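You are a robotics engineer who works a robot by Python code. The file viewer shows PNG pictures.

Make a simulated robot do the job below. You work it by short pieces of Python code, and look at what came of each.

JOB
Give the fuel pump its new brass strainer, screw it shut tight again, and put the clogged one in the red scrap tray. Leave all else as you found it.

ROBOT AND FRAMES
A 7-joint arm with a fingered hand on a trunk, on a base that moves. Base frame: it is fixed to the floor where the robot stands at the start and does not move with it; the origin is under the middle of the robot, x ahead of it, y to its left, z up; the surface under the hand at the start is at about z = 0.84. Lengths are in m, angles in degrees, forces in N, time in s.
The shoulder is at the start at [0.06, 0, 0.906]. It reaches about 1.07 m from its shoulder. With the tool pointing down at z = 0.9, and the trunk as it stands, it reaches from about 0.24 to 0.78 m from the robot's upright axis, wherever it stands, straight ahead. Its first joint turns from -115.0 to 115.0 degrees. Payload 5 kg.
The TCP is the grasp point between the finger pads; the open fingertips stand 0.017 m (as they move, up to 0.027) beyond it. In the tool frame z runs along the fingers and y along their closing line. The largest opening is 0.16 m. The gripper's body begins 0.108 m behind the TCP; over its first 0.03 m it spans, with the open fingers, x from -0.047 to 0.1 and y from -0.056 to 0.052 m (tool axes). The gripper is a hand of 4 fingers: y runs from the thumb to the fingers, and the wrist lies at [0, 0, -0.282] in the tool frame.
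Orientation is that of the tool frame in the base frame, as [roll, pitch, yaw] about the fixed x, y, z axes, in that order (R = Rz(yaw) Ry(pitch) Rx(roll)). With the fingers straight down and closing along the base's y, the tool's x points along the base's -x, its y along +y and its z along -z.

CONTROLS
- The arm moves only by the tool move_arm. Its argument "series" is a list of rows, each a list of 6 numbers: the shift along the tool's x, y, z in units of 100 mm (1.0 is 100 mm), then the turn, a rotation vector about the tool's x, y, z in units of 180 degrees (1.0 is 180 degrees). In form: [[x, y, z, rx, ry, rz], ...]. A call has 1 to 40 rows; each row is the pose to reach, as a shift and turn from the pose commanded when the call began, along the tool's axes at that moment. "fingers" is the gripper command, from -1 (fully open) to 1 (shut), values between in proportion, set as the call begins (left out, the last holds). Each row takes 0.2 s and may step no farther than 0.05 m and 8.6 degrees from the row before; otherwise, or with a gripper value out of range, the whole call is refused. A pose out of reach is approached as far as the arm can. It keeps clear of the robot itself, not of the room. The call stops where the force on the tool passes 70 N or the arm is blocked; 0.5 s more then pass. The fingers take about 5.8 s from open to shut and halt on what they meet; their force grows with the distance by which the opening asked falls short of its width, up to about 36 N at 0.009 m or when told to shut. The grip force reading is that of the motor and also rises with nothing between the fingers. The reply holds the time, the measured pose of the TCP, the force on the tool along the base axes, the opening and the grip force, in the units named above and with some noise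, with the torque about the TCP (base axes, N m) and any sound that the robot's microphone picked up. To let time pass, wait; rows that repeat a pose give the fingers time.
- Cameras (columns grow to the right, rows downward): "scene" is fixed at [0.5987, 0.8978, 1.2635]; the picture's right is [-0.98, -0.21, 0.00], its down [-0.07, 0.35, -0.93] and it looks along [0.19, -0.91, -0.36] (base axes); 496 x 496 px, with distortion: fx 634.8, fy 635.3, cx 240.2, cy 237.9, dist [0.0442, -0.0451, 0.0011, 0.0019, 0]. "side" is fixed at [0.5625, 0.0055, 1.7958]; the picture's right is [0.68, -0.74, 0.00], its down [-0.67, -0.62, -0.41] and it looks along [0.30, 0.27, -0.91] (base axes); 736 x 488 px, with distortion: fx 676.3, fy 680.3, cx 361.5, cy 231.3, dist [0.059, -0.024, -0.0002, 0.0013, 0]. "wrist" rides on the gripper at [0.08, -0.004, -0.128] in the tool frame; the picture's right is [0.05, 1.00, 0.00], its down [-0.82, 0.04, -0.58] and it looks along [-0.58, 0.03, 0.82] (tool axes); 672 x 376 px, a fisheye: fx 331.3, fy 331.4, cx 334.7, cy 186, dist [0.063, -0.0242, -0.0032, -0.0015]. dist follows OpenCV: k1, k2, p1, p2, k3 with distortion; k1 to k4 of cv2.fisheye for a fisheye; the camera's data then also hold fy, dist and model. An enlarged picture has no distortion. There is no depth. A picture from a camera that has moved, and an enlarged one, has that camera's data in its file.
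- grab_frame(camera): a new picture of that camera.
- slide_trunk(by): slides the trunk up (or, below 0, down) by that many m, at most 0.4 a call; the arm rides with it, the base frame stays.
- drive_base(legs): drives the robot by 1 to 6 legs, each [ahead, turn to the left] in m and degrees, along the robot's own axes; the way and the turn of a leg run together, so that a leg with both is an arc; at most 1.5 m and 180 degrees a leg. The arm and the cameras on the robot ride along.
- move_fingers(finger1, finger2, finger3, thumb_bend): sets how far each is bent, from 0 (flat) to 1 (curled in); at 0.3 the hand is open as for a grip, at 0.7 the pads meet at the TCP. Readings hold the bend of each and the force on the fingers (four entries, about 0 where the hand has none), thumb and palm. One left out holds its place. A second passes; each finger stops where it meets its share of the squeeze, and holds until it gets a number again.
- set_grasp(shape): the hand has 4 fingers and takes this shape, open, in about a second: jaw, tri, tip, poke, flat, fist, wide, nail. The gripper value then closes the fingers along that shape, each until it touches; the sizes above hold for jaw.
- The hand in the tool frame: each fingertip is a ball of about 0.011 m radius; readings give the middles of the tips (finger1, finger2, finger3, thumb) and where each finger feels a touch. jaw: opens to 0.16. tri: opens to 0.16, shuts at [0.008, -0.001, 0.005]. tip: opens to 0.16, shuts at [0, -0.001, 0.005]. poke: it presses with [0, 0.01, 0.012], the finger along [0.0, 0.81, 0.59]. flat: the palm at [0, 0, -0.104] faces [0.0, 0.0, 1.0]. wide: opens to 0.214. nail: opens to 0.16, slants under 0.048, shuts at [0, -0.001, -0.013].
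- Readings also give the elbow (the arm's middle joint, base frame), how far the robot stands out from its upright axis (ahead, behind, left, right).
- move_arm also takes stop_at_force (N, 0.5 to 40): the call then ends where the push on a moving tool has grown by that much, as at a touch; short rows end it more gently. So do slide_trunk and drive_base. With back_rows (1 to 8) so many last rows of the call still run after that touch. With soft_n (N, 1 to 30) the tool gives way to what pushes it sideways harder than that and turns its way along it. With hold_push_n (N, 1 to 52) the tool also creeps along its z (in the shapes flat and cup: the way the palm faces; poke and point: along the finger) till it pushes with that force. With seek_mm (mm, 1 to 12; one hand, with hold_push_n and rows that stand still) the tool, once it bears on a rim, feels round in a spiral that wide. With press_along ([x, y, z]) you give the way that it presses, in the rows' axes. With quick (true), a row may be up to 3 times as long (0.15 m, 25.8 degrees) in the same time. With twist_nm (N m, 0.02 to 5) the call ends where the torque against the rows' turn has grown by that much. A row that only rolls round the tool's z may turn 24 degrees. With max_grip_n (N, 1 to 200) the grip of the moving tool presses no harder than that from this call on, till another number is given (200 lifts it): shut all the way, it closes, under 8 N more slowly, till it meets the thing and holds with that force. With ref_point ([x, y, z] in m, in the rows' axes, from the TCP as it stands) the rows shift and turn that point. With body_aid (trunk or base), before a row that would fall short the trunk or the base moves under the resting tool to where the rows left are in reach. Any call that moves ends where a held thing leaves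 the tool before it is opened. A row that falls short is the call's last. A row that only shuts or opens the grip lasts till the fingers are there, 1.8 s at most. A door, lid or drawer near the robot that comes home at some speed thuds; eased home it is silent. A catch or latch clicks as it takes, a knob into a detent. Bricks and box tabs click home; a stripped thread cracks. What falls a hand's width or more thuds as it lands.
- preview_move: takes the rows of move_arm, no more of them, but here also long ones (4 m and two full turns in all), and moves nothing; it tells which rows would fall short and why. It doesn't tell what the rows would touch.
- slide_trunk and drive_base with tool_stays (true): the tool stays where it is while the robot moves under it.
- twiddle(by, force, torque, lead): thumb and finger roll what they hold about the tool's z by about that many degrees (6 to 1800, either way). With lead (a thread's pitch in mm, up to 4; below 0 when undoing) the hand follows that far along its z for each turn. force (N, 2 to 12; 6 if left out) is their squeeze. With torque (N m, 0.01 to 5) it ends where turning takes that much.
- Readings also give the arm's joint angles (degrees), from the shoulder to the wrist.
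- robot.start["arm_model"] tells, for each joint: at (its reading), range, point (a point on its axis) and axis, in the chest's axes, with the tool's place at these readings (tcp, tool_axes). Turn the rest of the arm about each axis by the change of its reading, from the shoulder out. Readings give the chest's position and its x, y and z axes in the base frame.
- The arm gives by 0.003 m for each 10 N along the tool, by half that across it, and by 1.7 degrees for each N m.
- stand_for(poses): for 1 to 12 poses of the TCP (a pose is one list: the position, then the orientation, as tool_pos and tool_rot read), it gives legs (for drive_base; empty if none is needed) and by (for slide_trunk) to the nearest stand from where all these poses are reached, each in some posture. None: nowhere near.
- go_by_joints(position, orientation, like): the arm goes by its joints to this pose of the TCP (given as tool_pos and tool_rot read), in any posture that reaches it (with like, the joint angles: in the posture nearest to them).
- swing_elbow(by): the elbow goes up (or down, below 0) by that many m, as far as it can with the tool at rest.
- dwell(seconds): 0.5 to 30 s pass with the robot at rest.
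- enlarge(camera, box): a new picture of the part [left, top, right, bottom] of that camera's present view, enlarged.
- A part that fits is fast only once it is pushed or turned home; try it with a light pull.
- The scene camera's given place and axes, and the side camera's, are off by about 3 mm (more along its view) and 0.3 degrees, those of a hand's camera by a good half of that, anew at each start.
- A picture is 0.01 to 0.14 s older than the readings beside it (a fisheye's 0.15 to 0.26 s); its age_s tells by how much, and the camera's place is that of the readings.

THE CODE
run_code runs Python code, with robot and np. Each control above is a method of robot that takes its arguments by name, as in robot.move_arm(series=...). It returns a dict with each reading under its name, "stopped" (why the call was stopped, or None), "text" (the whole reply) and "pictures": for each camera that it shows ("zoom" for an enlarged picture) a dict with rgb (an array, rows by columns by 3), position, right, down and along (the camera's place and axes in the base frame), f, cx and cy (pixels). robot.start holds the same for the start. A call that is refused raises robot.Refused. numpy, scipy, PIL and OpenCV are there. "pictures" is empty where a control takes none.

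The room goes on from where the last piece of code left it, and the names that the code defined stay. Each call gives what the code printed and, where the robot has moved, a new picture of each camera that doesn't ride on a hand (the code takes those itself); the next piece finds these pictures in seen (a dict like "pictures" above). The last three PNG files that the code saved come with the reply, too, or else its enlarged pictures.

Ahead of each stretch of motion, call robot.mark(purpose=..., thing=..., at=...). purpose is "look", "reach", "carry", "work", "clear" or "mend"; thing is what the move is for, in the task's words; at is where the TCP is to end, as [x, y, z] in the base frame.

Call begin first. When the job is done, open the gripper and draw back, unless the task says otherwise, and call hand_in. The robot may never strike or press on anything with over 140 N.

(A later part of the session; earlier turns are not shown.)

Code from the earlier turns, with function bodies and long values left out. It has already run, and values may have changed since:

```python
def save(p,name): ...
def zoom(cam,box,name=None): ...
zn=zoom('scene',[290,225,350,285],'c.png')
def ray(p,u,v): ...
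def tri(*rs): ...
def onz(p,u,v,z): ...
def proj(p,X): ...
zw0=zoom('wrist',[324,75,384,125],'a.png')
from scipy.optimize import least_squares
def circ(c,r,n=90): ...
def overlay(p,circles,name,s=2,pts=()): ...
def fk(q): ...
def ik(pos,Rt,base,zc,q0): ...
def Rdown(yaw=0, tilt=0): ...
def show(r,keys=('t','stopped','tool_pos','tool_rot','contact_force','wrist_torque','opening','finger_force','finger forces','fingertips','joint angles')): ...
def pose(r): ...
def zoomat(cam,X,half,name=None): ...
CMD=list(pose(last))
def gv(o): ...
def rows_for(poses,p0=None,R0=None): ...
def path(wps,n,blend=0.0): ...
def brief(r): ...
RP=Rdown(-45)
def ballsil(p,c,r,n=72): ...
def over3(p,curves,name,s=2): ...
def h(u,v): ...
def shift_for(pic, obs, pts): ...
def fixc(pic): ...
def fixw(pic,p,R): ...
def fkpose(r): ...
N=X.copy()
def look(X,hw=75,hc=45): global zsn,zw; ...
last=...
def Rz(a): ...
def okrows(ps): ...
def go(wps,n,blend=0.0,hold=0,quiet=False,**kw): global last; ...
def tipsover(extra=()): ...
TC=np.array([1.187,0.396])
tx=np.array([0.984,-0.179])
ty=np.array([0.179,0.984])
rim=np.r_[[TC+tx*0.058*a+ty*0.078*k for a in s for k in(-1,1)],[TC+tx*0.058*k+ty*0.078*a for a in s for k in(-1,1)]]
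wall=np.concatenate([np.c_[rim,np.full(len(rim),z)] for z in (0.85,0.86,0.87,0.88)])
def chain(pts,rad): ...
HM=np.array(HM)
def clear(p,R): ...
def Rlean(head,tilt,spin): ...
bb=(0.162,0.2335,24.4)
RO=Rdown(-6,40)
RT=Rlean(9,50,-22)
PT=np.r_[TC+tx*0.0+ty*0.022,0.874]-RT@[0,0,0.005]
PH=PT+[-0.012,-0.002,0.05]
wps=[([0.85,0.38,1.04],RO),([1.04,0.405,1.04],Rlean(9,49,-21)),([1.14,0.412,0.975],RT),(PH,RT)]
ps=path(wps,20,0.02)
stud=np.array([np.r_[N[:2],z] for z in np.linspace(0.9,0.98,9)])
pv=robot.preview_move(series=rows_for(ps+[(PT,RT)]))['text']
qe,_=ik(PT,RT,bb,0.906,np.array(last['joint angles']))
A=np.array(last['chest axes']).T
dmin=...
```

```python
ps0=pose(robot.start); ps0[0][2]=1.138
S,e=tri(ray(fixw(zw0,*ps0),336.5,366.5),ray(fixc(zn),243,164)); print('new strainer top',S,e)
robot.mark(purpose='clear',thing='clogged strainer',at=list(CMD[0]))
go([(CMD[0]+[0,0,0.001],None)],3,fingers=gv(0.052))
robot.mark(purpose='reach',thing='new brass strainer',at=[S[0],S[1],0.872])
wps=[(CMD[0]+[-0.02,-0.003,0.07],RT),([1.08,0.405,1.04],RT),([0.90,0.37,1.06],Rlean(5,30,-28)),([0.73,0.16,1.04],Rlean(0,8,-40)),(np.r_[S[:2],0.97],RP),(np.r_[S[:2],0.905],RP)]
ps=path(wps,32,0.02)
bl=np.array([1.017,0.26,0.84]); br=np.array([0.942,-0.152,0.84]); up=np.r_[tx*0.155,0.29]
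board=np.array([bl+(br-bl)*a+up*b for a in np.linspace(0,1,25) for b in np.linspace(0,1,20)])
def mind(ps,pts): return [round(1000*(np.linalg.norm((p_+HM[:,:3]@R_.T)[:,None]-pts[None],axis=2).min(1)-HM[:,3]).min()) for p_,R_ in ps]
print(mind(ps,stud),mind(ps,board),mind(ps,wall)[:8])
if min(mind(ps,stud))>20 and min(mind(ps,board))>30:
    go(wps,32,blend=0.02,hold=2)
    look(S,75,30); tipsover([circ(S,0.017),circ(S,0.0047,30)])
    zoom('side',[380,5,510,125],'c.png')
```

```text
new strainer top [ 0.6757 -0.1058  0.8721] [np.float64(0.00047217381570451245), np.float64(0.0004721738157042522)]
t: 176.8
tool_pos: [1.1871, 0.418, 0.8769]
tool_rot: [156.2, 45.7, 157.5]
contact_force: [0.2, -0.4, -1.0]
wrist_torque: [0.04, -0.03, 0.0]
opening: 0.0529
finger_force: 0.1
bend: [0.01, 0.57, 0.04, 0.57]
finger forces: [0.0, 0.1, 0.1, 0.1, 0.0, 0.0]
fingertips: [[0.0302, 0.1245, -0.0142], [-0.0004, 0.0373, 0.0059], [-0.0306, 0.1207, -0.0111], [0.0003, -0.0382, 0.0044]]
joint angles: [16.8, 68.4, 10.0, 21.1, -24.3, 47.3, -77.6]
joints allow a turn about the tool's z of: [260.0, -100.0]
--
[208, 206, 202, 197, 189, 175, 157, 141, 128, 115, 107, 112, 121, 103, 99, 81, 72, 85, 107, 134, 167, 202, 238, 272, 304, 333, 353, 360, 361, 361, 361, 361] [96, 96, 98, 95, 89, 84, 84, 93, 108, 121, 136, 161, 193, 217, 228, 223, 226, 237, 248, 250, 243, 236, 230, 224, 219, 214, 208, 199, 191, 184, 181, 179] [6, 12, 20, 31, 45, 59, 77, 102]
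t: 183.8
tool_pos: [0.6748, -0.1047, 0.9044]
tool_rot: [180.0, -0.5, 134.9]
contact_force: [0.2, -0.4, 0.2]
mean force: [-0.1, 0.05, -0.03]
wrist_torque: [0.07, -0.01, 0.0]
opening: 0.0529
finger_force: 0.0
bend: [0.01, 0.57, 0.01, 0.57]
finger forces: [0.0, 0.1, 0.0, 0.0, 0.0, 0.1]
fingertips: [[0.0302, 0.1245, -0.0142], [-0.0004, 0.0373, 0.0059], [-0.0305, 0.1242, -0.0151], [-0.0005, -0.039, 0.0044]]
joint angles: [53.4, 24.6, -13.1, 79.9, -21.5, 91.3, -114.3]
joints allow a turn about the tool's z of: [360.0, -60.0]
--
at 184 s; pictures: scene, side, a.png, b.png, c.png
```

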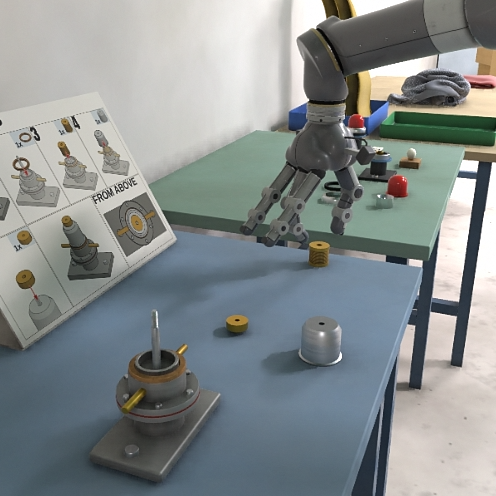

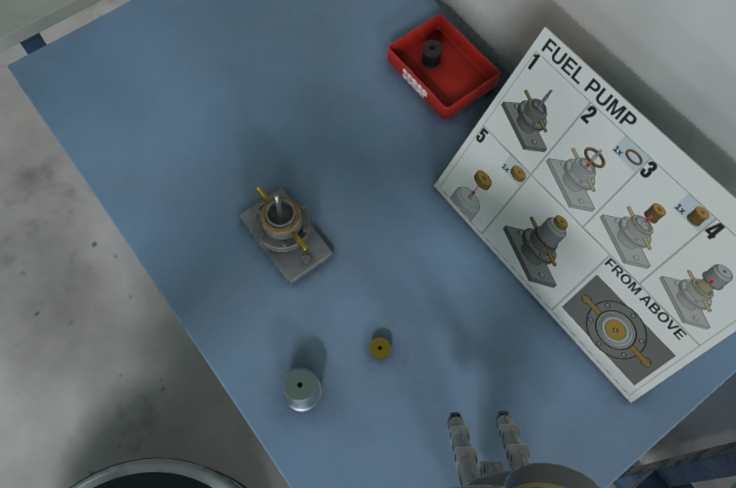

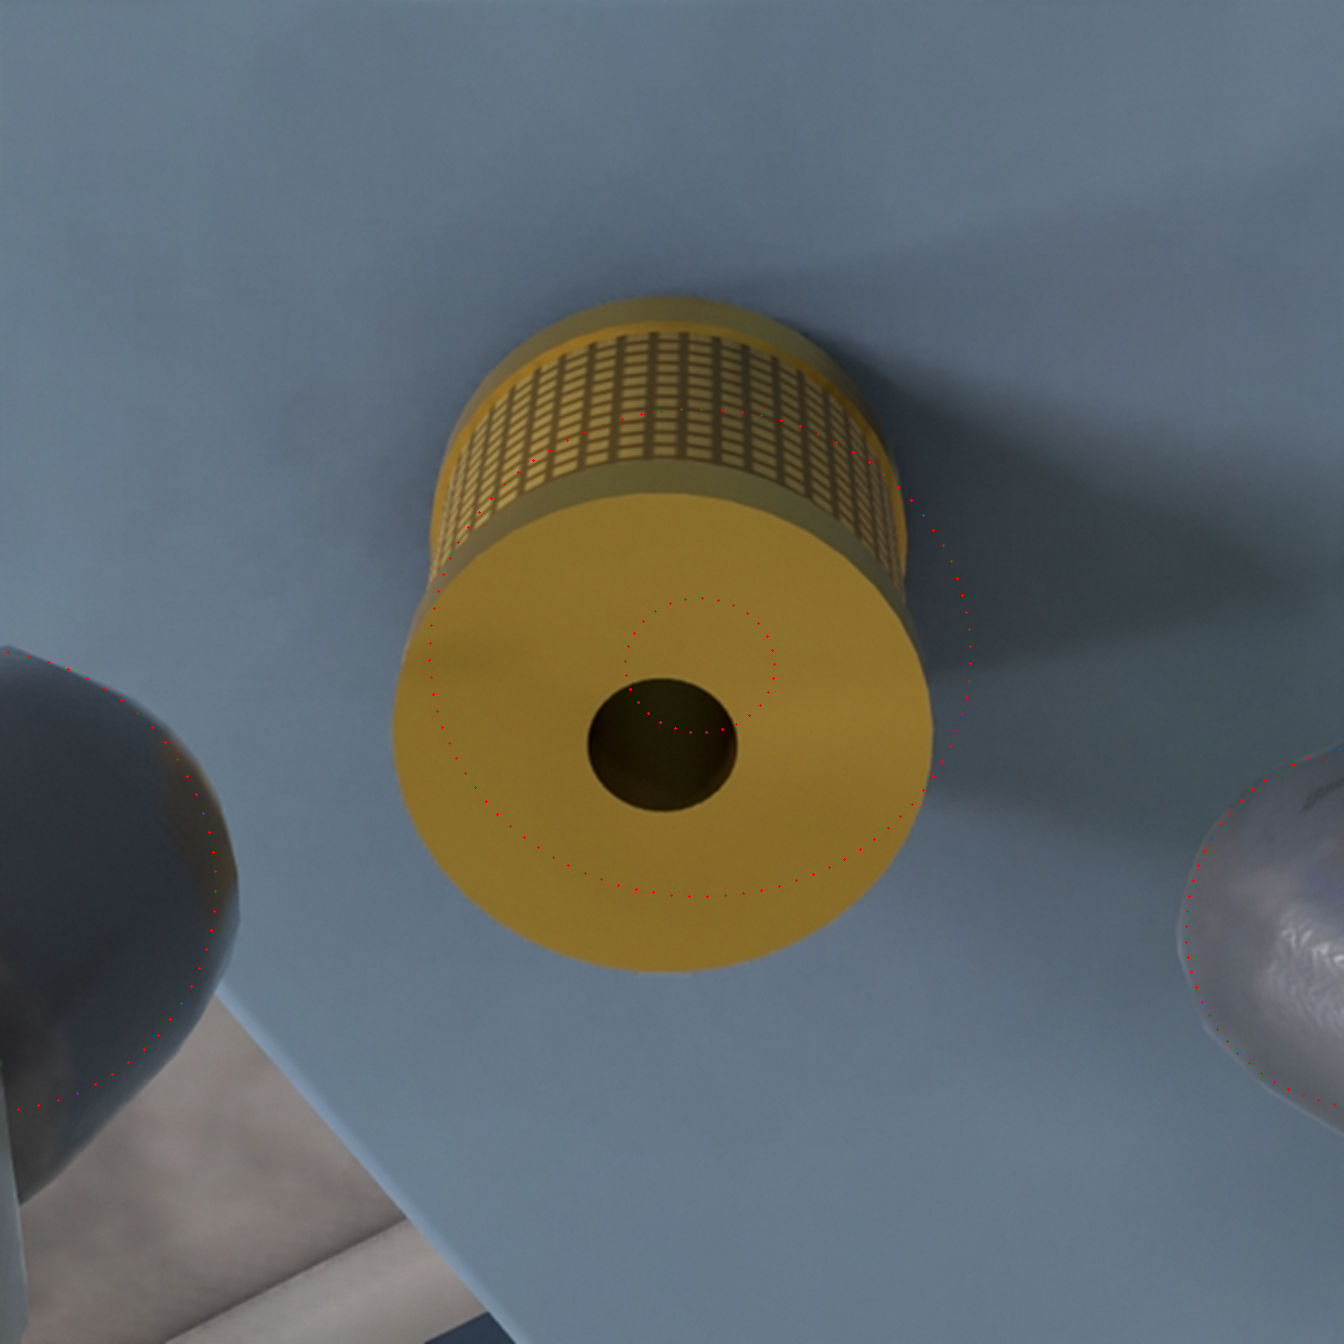

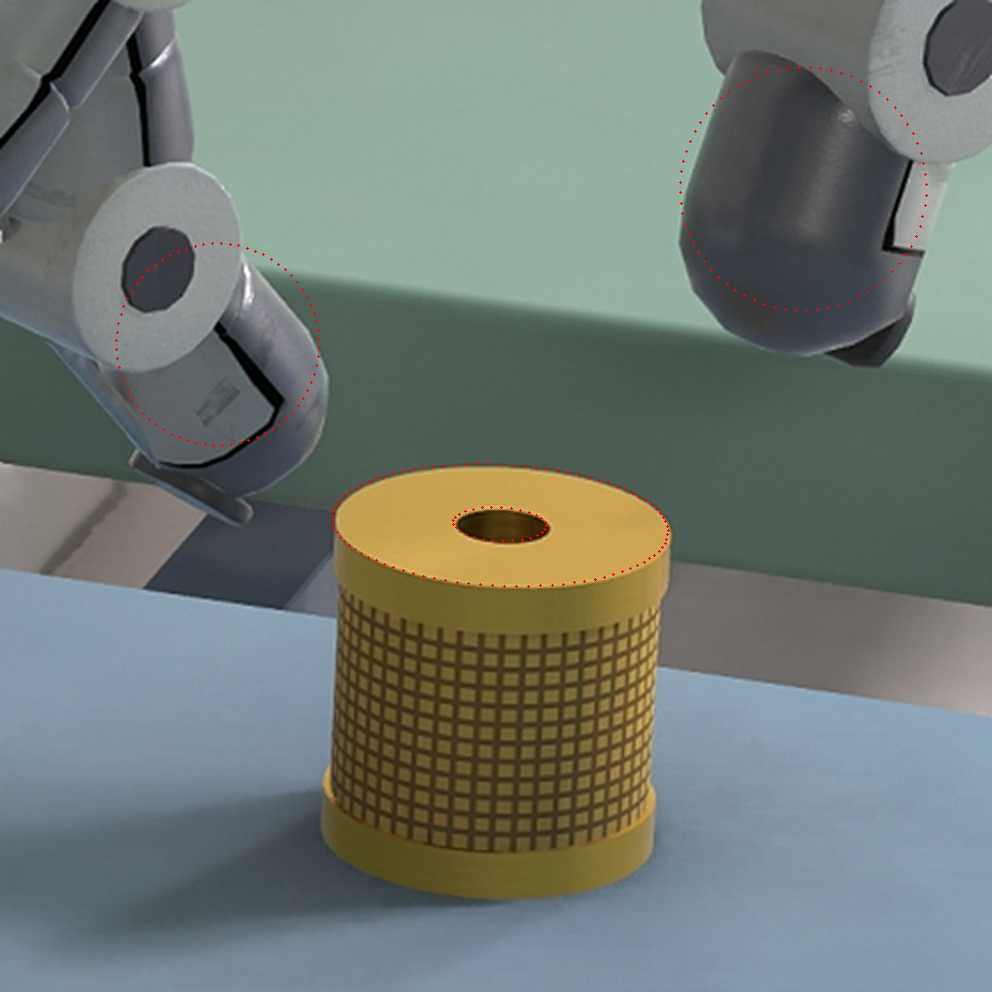

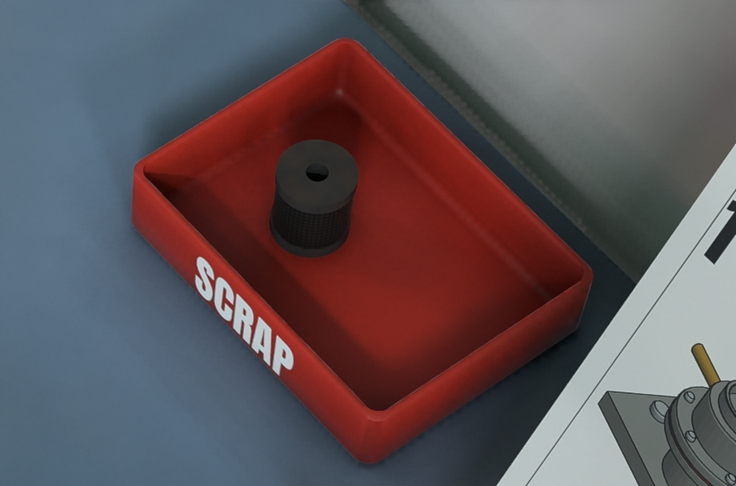

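```python
tp=[CMD[0]+CMD[1]@np.array(t) for t in ([0,0.037,0.0062],[0,-0.038,0.0043])]
d_=shift_for(zsn,[h(227,394),h(801,233)],tp); print(d_*1000)
zq=dict(zsn); zq['position']=zsn['position']+d_.mean(0)
S2,e=tri(ray(zw,*h(662.5,745)),ray(zq,*h(502,526))); print(S2,e,onz(zw,*h(662.5,745),0.875))
S3=onz(zw,*h(662.5,745),(S2[2]+0.8755)/2)
GS=S3-[0,0,0.005]
robot.mark(purpose='reach',thing='new brass strainer',at=list(GS))
go([(GS+[0,0,0.015],RP),(GS,RP)],7,blend=0.004,hold=1,fingers=gv(0.045))
look(S3,75,30); tipsover([circ(S3,0.017),circ(S3,0.0047,30)])
```

```text
[[ 0.8961 -1.5227  4.25  ]
 [ 0.6366 -1.4187  4.0407]]
[ 0.6767 -0.1102  0.8751] [np.float64(0.0003775162419020671), np.float64(0.00037751624190198704)] [ 0.6771 -0.1103  0.875 ]
t: 185.5
tool_pos: [0.6762, -0.1071, 0.8682]
tool_rot: [180.0, -0.5, 134.9]
contact_force: [0.4, 0.1, 0.0]
wrist_torque: [-0.03, -0.02, 0.01]
opening: 0.0449
finger_force: 0.1
bend: [0.01, 0.59, 0.08, 0.58]
finger forces: [0.1, 0.0, 0.0, 0.0, 0.0, 0.0]
fingertips: [[0.0302, 0.1245, -0.0142], [-0.0005, 0.0327, 0.0059], [-0.0304, 0.1162, -0.0064], [-0.0011, -0.0346, 0.0034]]
joint angles: [53.7, 26.2, -12.9, 82.6, -19.0, 85.9, -112.6]
joints allow a turn about the tool's z of: [360.0, -70.0]
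--
at 186 s; pictures: scene, side, a.png, b.png
```

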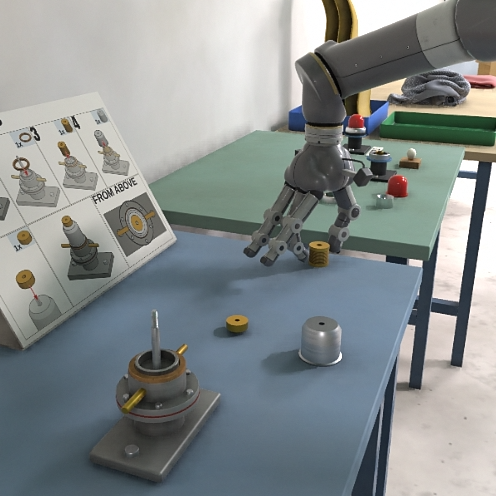

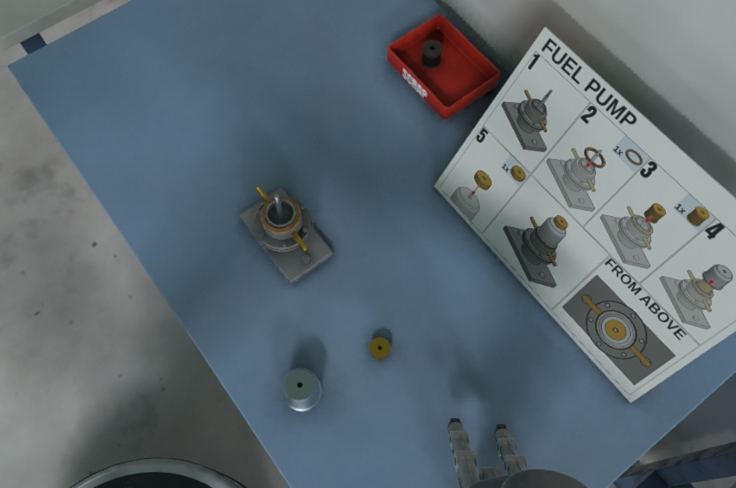

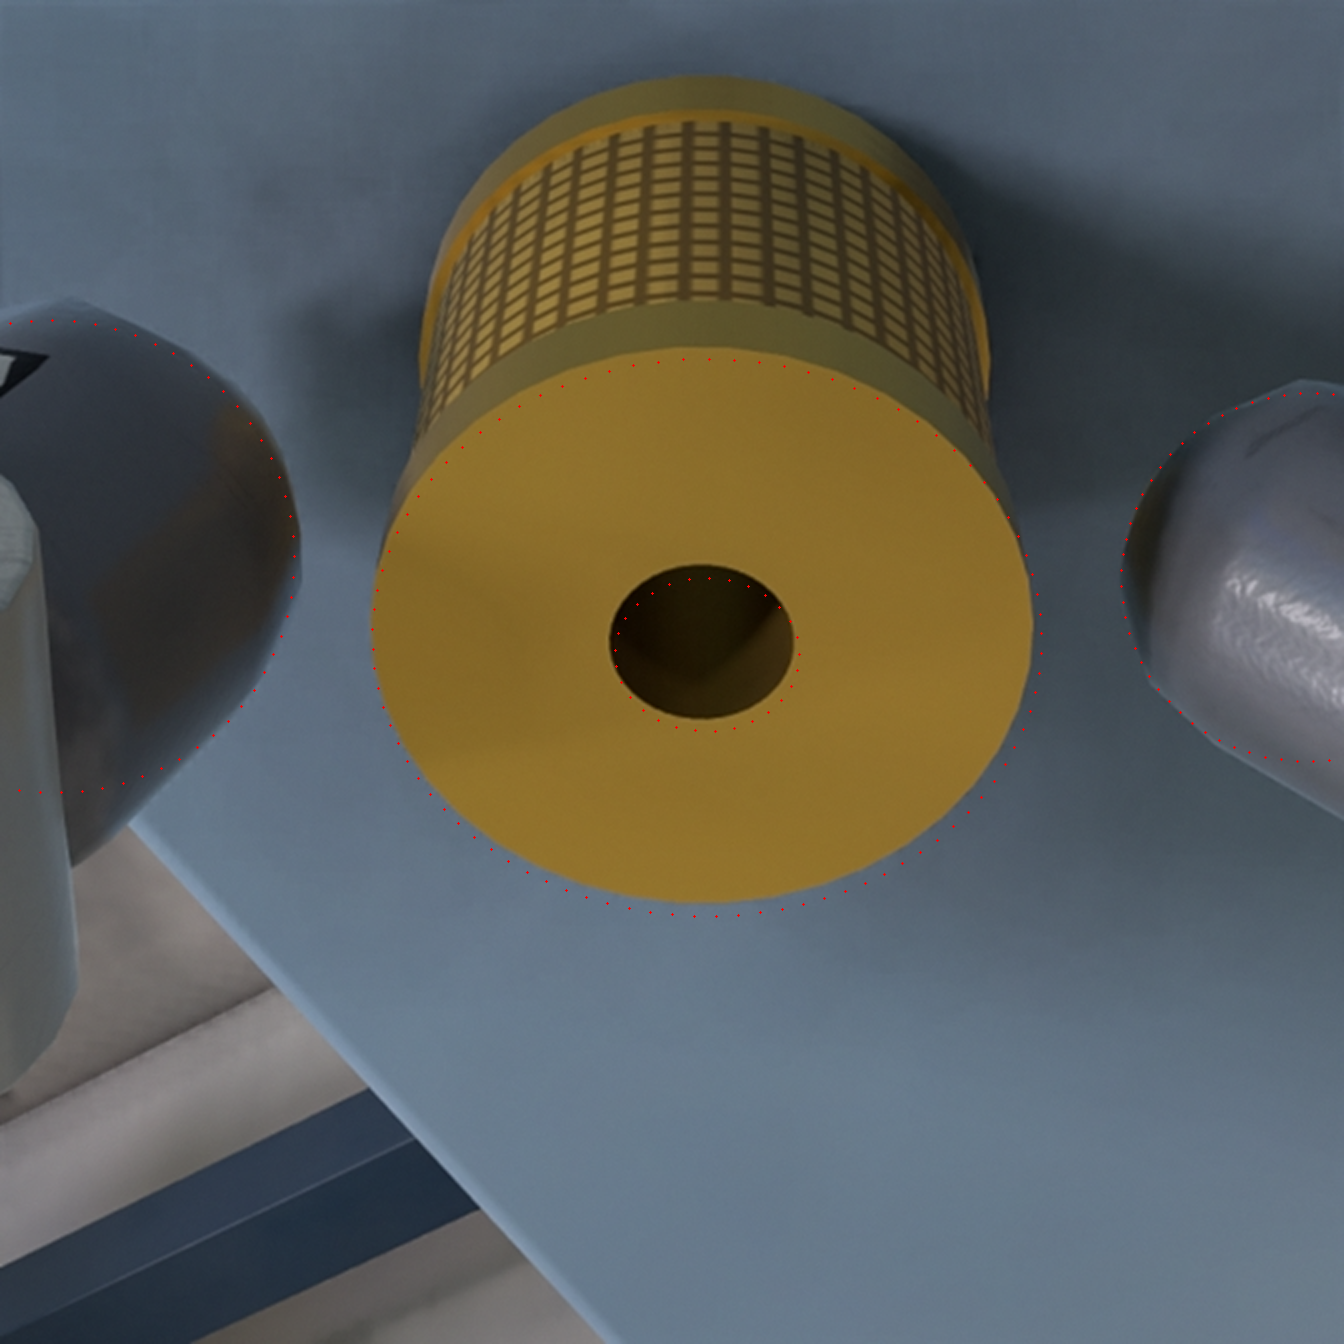

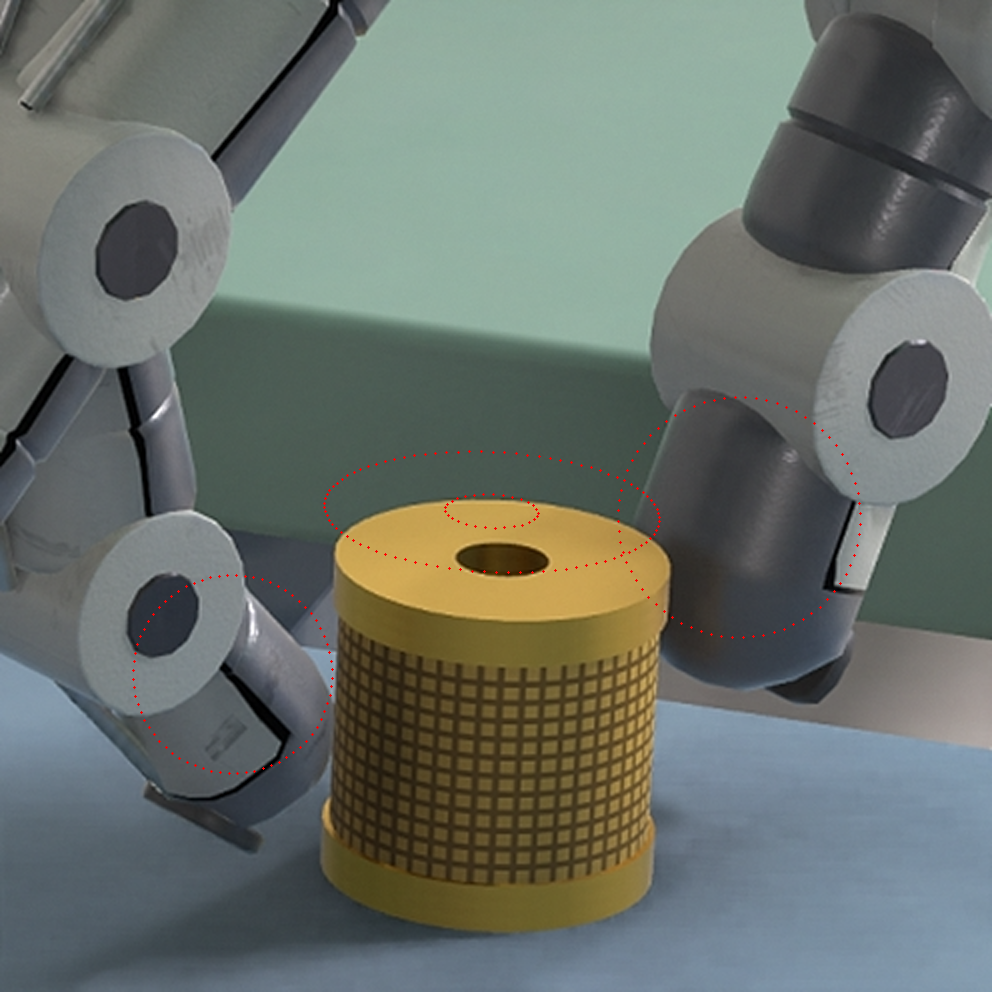

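```python
go([(CMD[0]+[0,0,0.0012]+CMD[1]@[0.0003,-0.0003,0],None)],2,hold=3,fingers=1,max_grip_n=8)
robot.mark(purpose='carry',thing='new brass strainer',at=[N[0],N[1],0.9455])
if last['finger_force']>5:
    go([(np.r_[CMD[0][:2],0.96],RP),([0.74,0.13,1.035],RP),(np.r_[N[:2],1.045],RP),(np.r_[N[:2],1.021],RP)],26,blend=0.015,hold=2)
    look(N+[0,0,0.025],100,55); zsd=zoomat('side',N+[0,0,0.02],35,'c.png')
```

```text
t: 187.8
tool_pos: [0.6744, -0.1081, 0.8697]
tool_rot: [180.0, -0.5, 134.9]
contact_force: [-0.5, 0.1, 1.1]
mean force: [0.1, -0.14, 0.31]
wrist_torque: [-0.01, 0.02, -0.04]
opening: 0.0284
finger_force: 7.4
bend: [0.23, 0.64, 0.26, 0.62]
finger forces: [0.0, 7.3, 0.0, 0.1, 7.4, 0.0]
fingertips: [[0.0298, 0.0982, 0.0027], [-0.0004, 0.023, 0.0056], [-0.0297, 0.0954, 0.0045], [-0.0007, -0.0283, 0.0039]]
touch: [-, [0.0002, 0.0148, 0.0059], -, [0.0002, -0.0171, 0.004]]
joint angles: [53.7, 26.1, -12.9, 82.7, -19.0, 85.9, -112.7]
joints allow a turn about the tool's z of: [360.0, -70.0]
--
t: 193.6
tool_pos: [0.7962, 0.3746, 1.0209]
tool_rot: [179.8, -0.2, 134.8]
contact_force: [-0.6, 0.4, 0.1]
mean force: [0.2, -0.56, -0.54]
wrist_torque: [-0.03, 0.03, 0.01]
opening: 0.0283
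finger_force: 8.1
bend: [0.26, 0.64, 0.26, 0.62]
finger forces: [0.0, 7.4, 0.0, 0.0, 7.4, 0.0]
fingertips: [[0.0302, 0.0955, 0.0043], [-0.0004, 0.023, 0.0056], [-0.03, 0.0953, 0.0051], [-0.0003, -0.0269, 0.0046]]
touch: [-, [0.0002, 0.0146, 0.0063], -, [0.0, -0.0169, 0.0046]]
joint angles: [13.1, 25.3, -0.1, 61.1, -37.6, 114.5, -71.4]
joints allow a turn about the tool's z of: [310.0, -110.0]
--
at 194 s; pictures: scene, side, a.png, b.png, c.png
```

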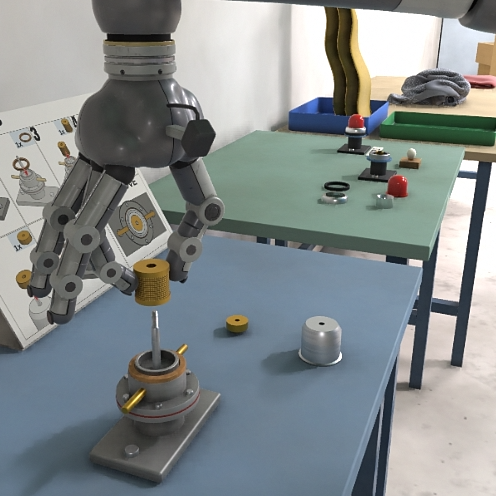

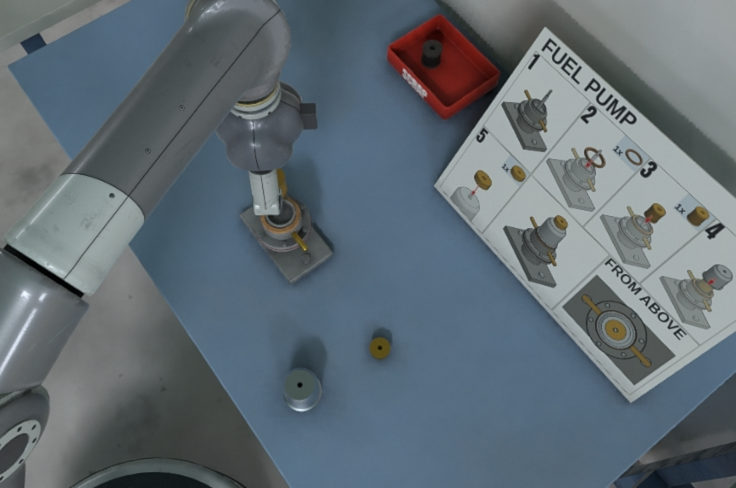

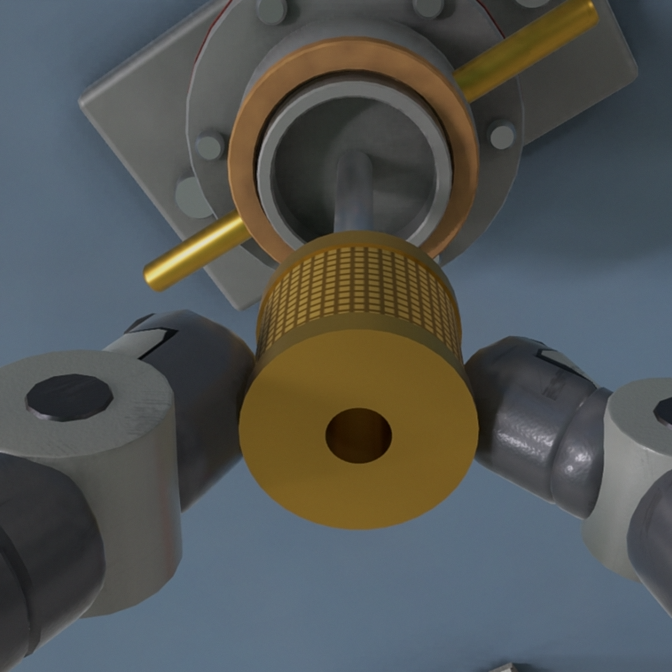

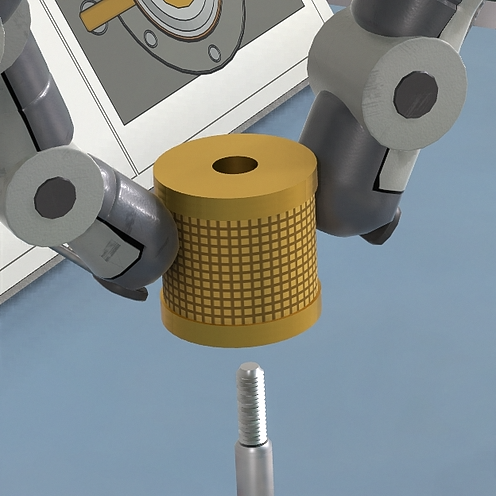

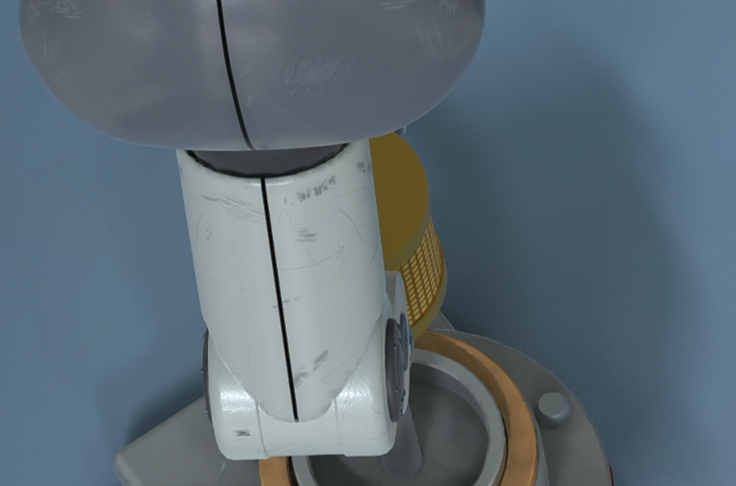

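```python
from scipy.ndimage import map_coordinates, gaussian_filter
def frame(ax):
    ax=ax/np.linalg.norm(ax); a=np.cross([0,1.,0],ax); a/=np.linalg.norm(a); return a,np.cross(ax,a),ax
def arc(c,ax,hh,r,pic,a0,a1,n=40):
    a,b,ax=frame(np.array(ax,float)); c=np.array(c)+ax*hh; v=pic['position']-c; t0=np.arctan2(v@b,v@a)
    t=t0+np.radians(np.linspace(a0,a1,n)); return c+r*(np.outer(np.cos(t),a)+np.outer(np.sin(t),b))
def edges(pic,uv,win):
    im=gaussian_filter(pic['rgb'].astype(float),(0.7,0.7,0))
    tg=np.gradient(uv,axis=0); nn=np.c_[-tg[:,1],tg[:,0]]; nn/=np.linalg.norm(nn,axis=1)[:,None]
    s=np.arange(-win,win+.01,0.25); P=uv[:,None]+nn[:,None]*s[None,:,None]
    V=np.stack([map_coordinates(im[...,k],[P[...,1],P[...,0]],order=3,mode='nearest') for k in range(3)],-1)
    g=np.linalg.norm(np.gradient(V,axis=1),axis=2); k=g.argmax(1)
    return P[np.arange(len(uv)),k],nn
def fitbody(specs,c0,ax0=(0,0,1),wins=(6,3,2),fixax=False,verbose=True):
    x=np.r_[np.array(c0)*1000,ax0[0],ax0[1]]
    for win in wins:
        E=[edges(pic,proj(pic,arc(x[:3]/1000,[x[3],x[4],1],hh,r,pic,a0,a1)),win) for pic,hh,r,a0,a1 in specs]
        def f(y): return np.r_[np.concatenate([((proj(pic,arc(y[:3]/1000,[y[3],y[4],1],hh,r,pic,a0,a1))-e)*nn).sum(1) for (pic,hh,r,a0,a1),(e,nn) in zip(specs,E)]),y[3:]*(1e5 if fixax else 0)]
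        s=least_squares(f,x,loss='soft_l1',f_scale=0.5); x=s.x
    if verbose: print('res',[ (round(float(np.median(v)),2),round(float(np.median(abs(v))),2)) for v in s.fun[:-2].reshape(len(specs),-1)])
    ax=np.array([x[3],x[4],1]); return x[:3]/1000,ax/np.linalg.norm(ax)
def showfit(specs,c,ax,pics):
    for pic,nm in pics: over3(pic,[arc(c,ax,hh,r,p_,a0,a1) for p_,hh,r,a0,a1 in specs if p_ is pic],nm)
zw=fixw(zw,CMD[0],pose(last)[1])
T0,e=tri(ray(zw,358.5,435.5),ray(zsn,234.5,165)); print('top',T0,e)
lipspec=[(zw,0,0.0222,-130,130),(zw,0,0.0192,-120,120)]
L0=onz(zw,355,178,0.924); print('lip guess',L0)
zl=fixc(zoomat('scene',np.r_[N[:2],0.925],40))
showfit(lipspec,np.r_[N[:2],0.924],[0,0,1],[(zw,'a.png')])
showfit([(zl,0,0.0222,-160,160),(zl,0,0.0192,-160,160)],np.r_[N[:2],0.924],[0,0,1],[(zl,'b.png')])
```

```text
top [0.7953 0.374  1.026 ] [np.float64(0.0006069010512439142), np.float64(0.0006069010512438652)]
lip guess [0.7934 0.3739 0.924 ]
at 194 s; pictures: a.png, b.png
```

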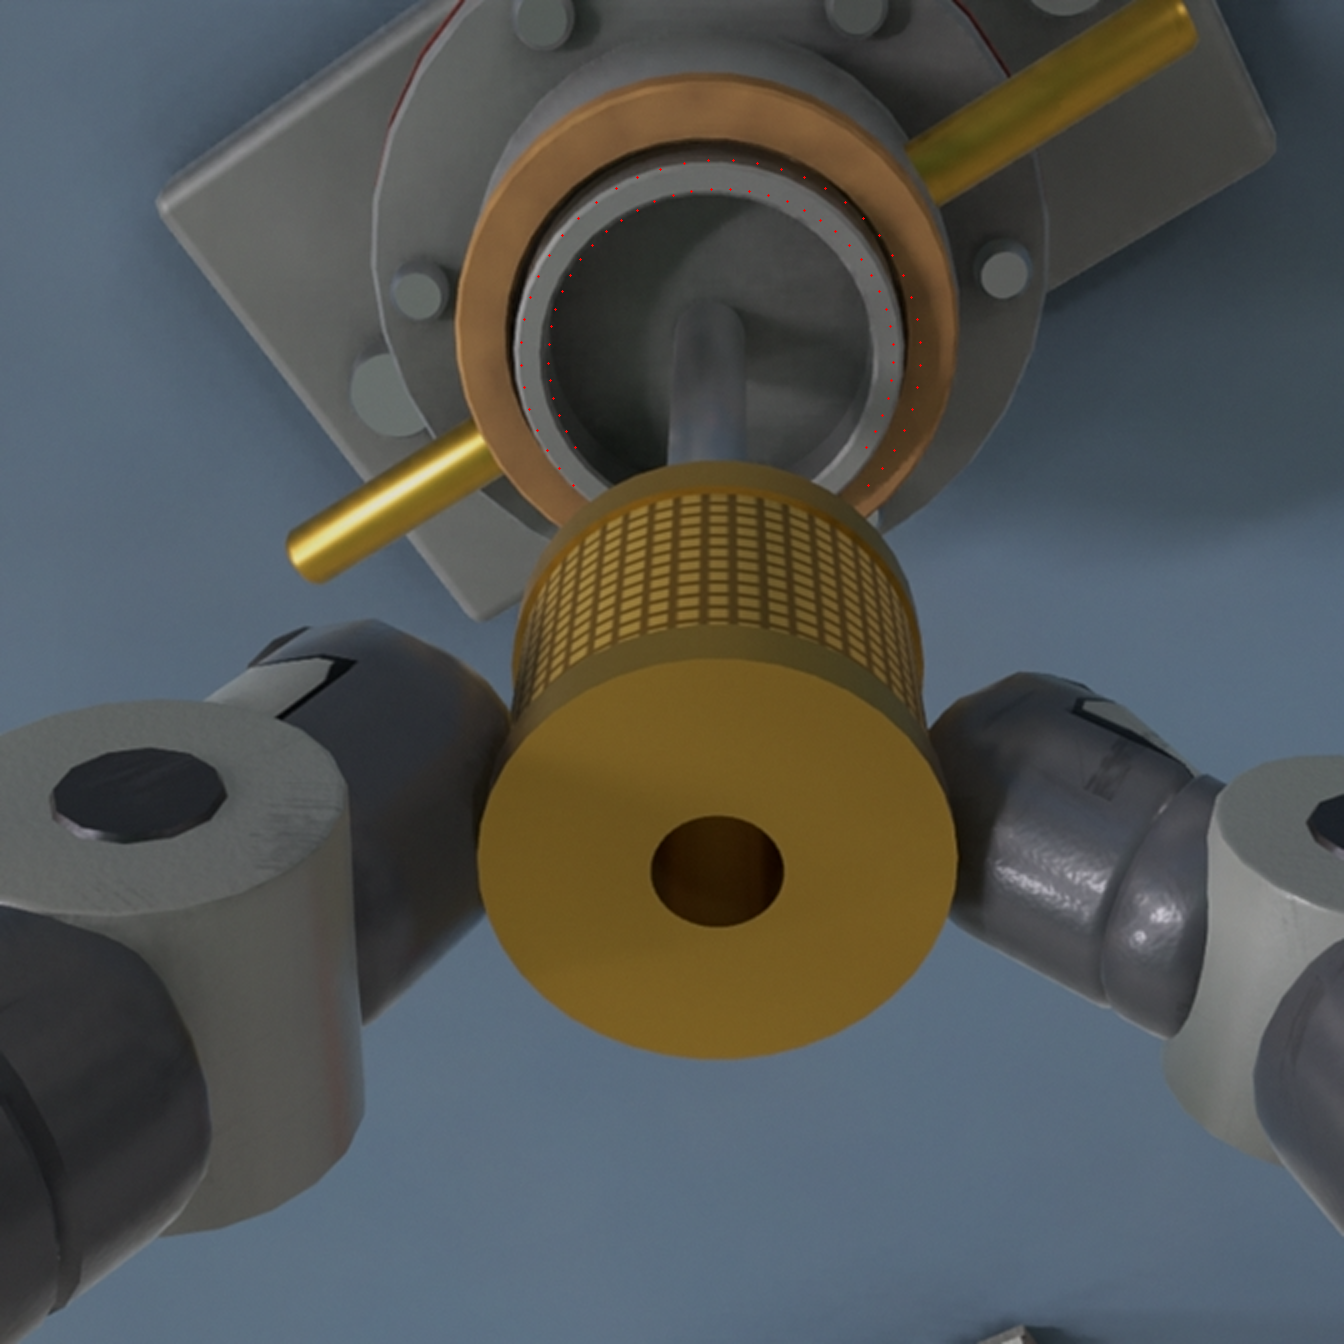

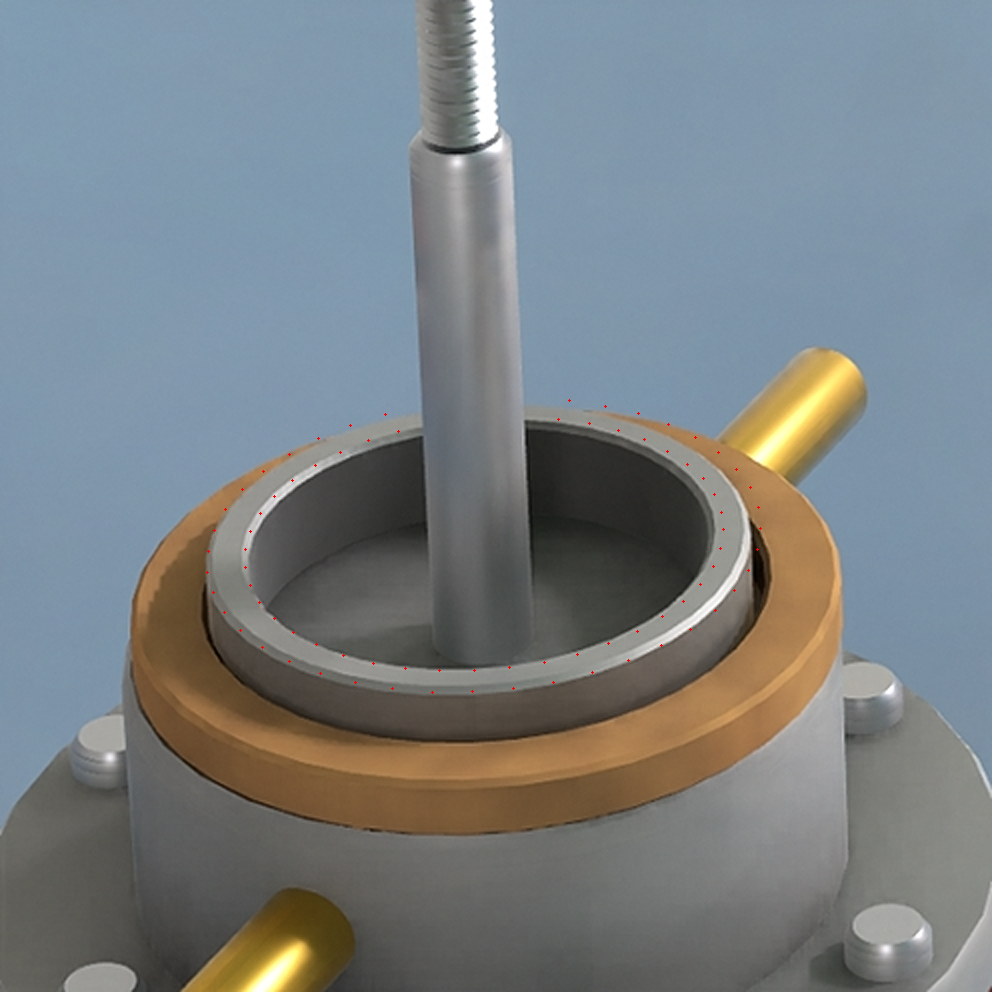

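```python
LIP=np.r_[N[:2],0.9236]
dW=LIP-onz(zw,*h(709,355),LIP[2]); print('hand offset',dW)
zw2=dict(zw); zw2['position']=zw['position']+dW
T0,e=tri(ray(zw2,358.5,435.5),ray(zsn,234.5,165)); print('top',T0,e)
spec=[(zw2,0,0.017,-175,175),(zw2,0,0.00475,-175,175),(zw2,-0.035,0.017,-65,65),(zsn,0,0.017,100,260),(zsn,0,0.00475,-175,175),(zsn,-0.035,0.017,-80,80)]
c,ax=fitbody(spec,T0); print(c,np.degrees(ax[:2]),'bottom',c-0.035*ax,'off',(c-0.035*ax-N)*1000)
showfit(spec+[(zw2,LIP[2]-c[2],0.0,0,1)],c,ax,[(zsn,'b.png')])
over3(zw2,[arc(c,ax,hh,r,p_,a0,a1) for p_,hh,r,a0,a1 in spec if p_ is zw2]+[circ(LIP,0.0217),circ(LIP,0.0187)],'a.png')
```

```text
hand offset [0.0016 0.0003 0.    ]
top [0.7958 0.3745 1.0265] [np.float64(0.00014836512705717914), np.float64(0.00014836512705705663)]
res [(0.93, 0.93), (0.25, 0.27), (0.29, 0.29), (0.7, 0.98), (0.27, 0.62), (2.02, 2.02)]
[0.796  0.3744 1.0265] [-0.8539  0.6953] bottom [0.7965 0.374  0.9915] off [ 1.7018 -0.1992 11.4263]
at 194 s; pictures: b.png, a.png
```

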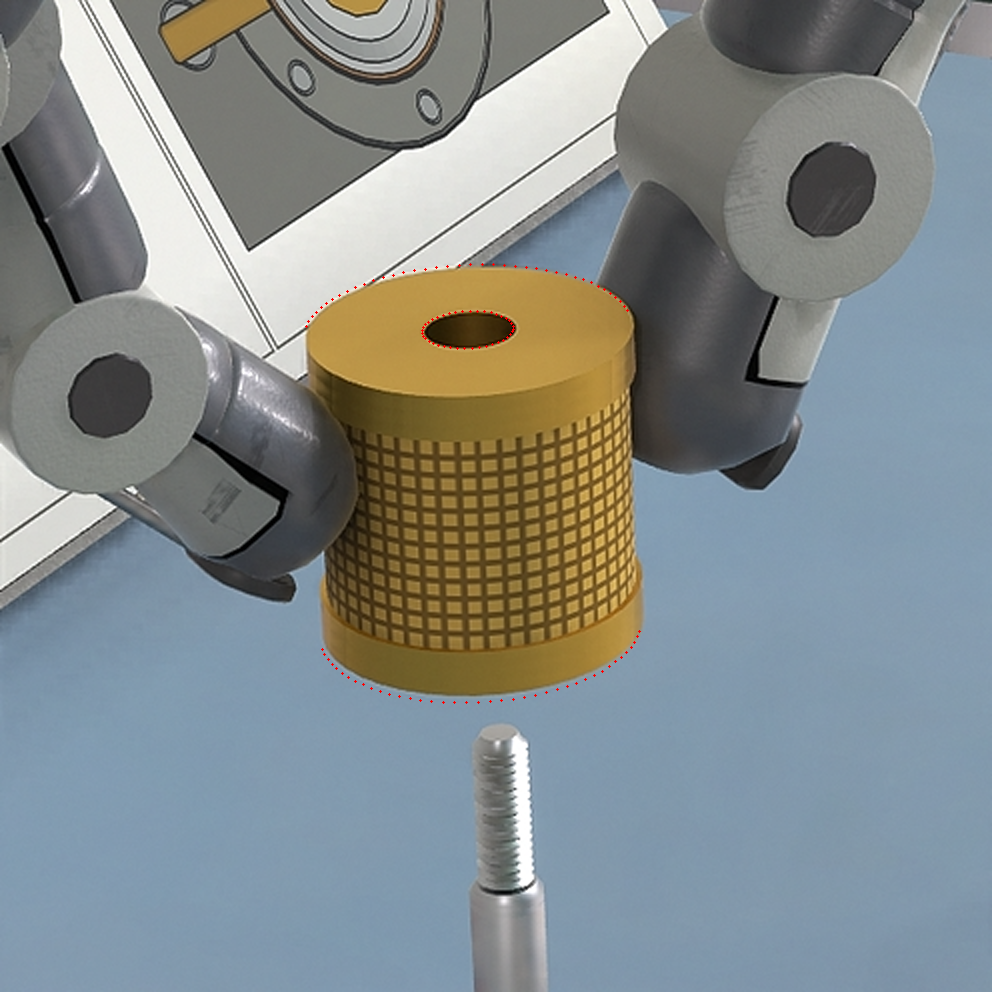

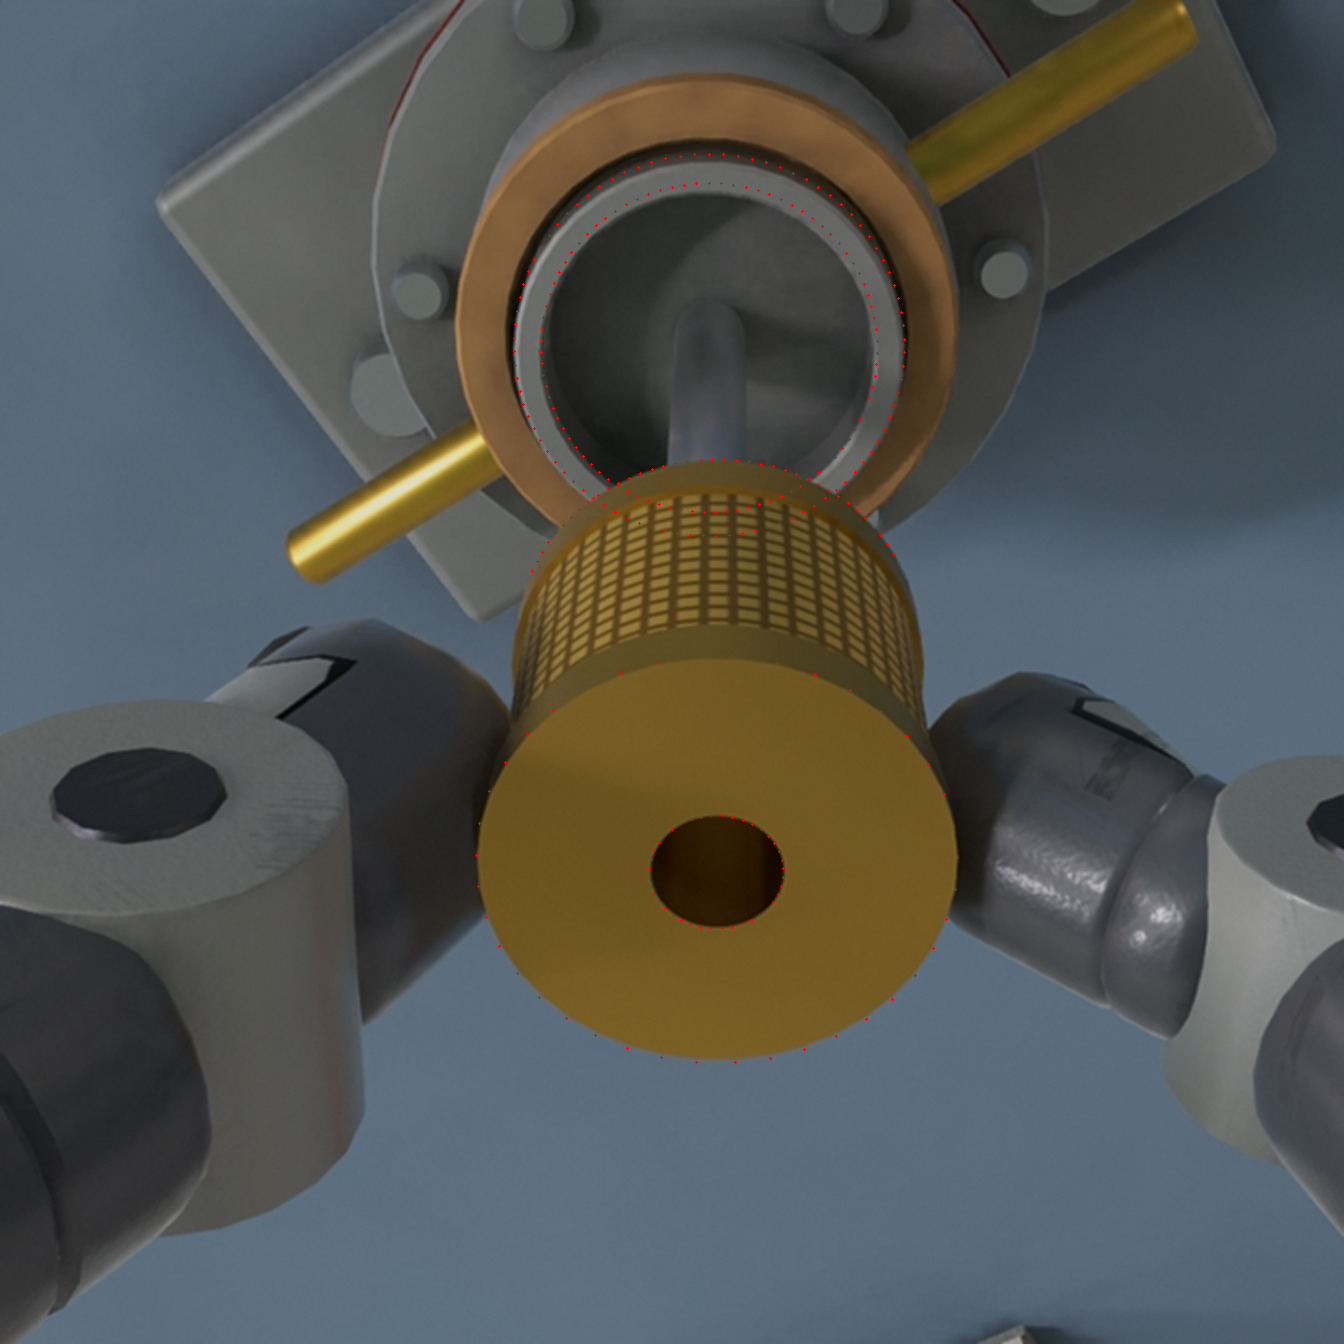

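```python
CMD[0]=CMD[0]+[0.0012,0.0004,0]
z_top_off=c[2]-CMD[0][2]
zseat=0.9493-z_top_off; print(zseat)
robot.mark(purpose='carry',thing='new brass strainer',at=[N[0],N[1],zseat])
go([(np.r_[N[:2],CMD[0][2]-0.006],None),(np.r_[N[:2],zseat-0.002],None)],24,blend=0.001,stop_at_force=3.5)
look(CMD[0],100,55); tipsover([circ(np.r_[N[:2],0.9493],0.0168),circ(N-[0,0,.001],0.002,20)])
```

```text
0.943842557206432
t: 198.9
tool_pos: [0.7951, 0.3759, 0.9442]
tool_rot: [179.8, -0.2, 134.8]
contact_force: [1.2, -1.7, -0.8]
wrist_torque: [0.01, 0.02, 0.0]
opening: 0.0282
finger_force: 8.1
bend: [0.26, 0.64, 0.26, 0.62]
finger forces: [0.0, 7.4, 0.1, 0.0, 7.7, 0.1]
fingertips: [[0.0302, 0.0955, 0.0043], [-0.0004, 0.023, 0.0056], [-0.03, 0.0953, 0.0051], [-0.0003, -0.0269, 0.0046]]
touch: [-, [-0.0004, 0.0149, 0.0052], -, [0.0, -0.0175, 0.0039]]
joint angles: [13.5, 24.2, 0.6, 73.9, -29.9, 98.2, -63.4]
joints allow a turn about the tool's z of: [320.0, -120.0]
stopped in row 24: the force on the tool changed by as much as was asked; the commanded pose now lies on the row's line, as far along as the tool got
--
at 199 s; pictures: scene, side, a.png, b.png
```

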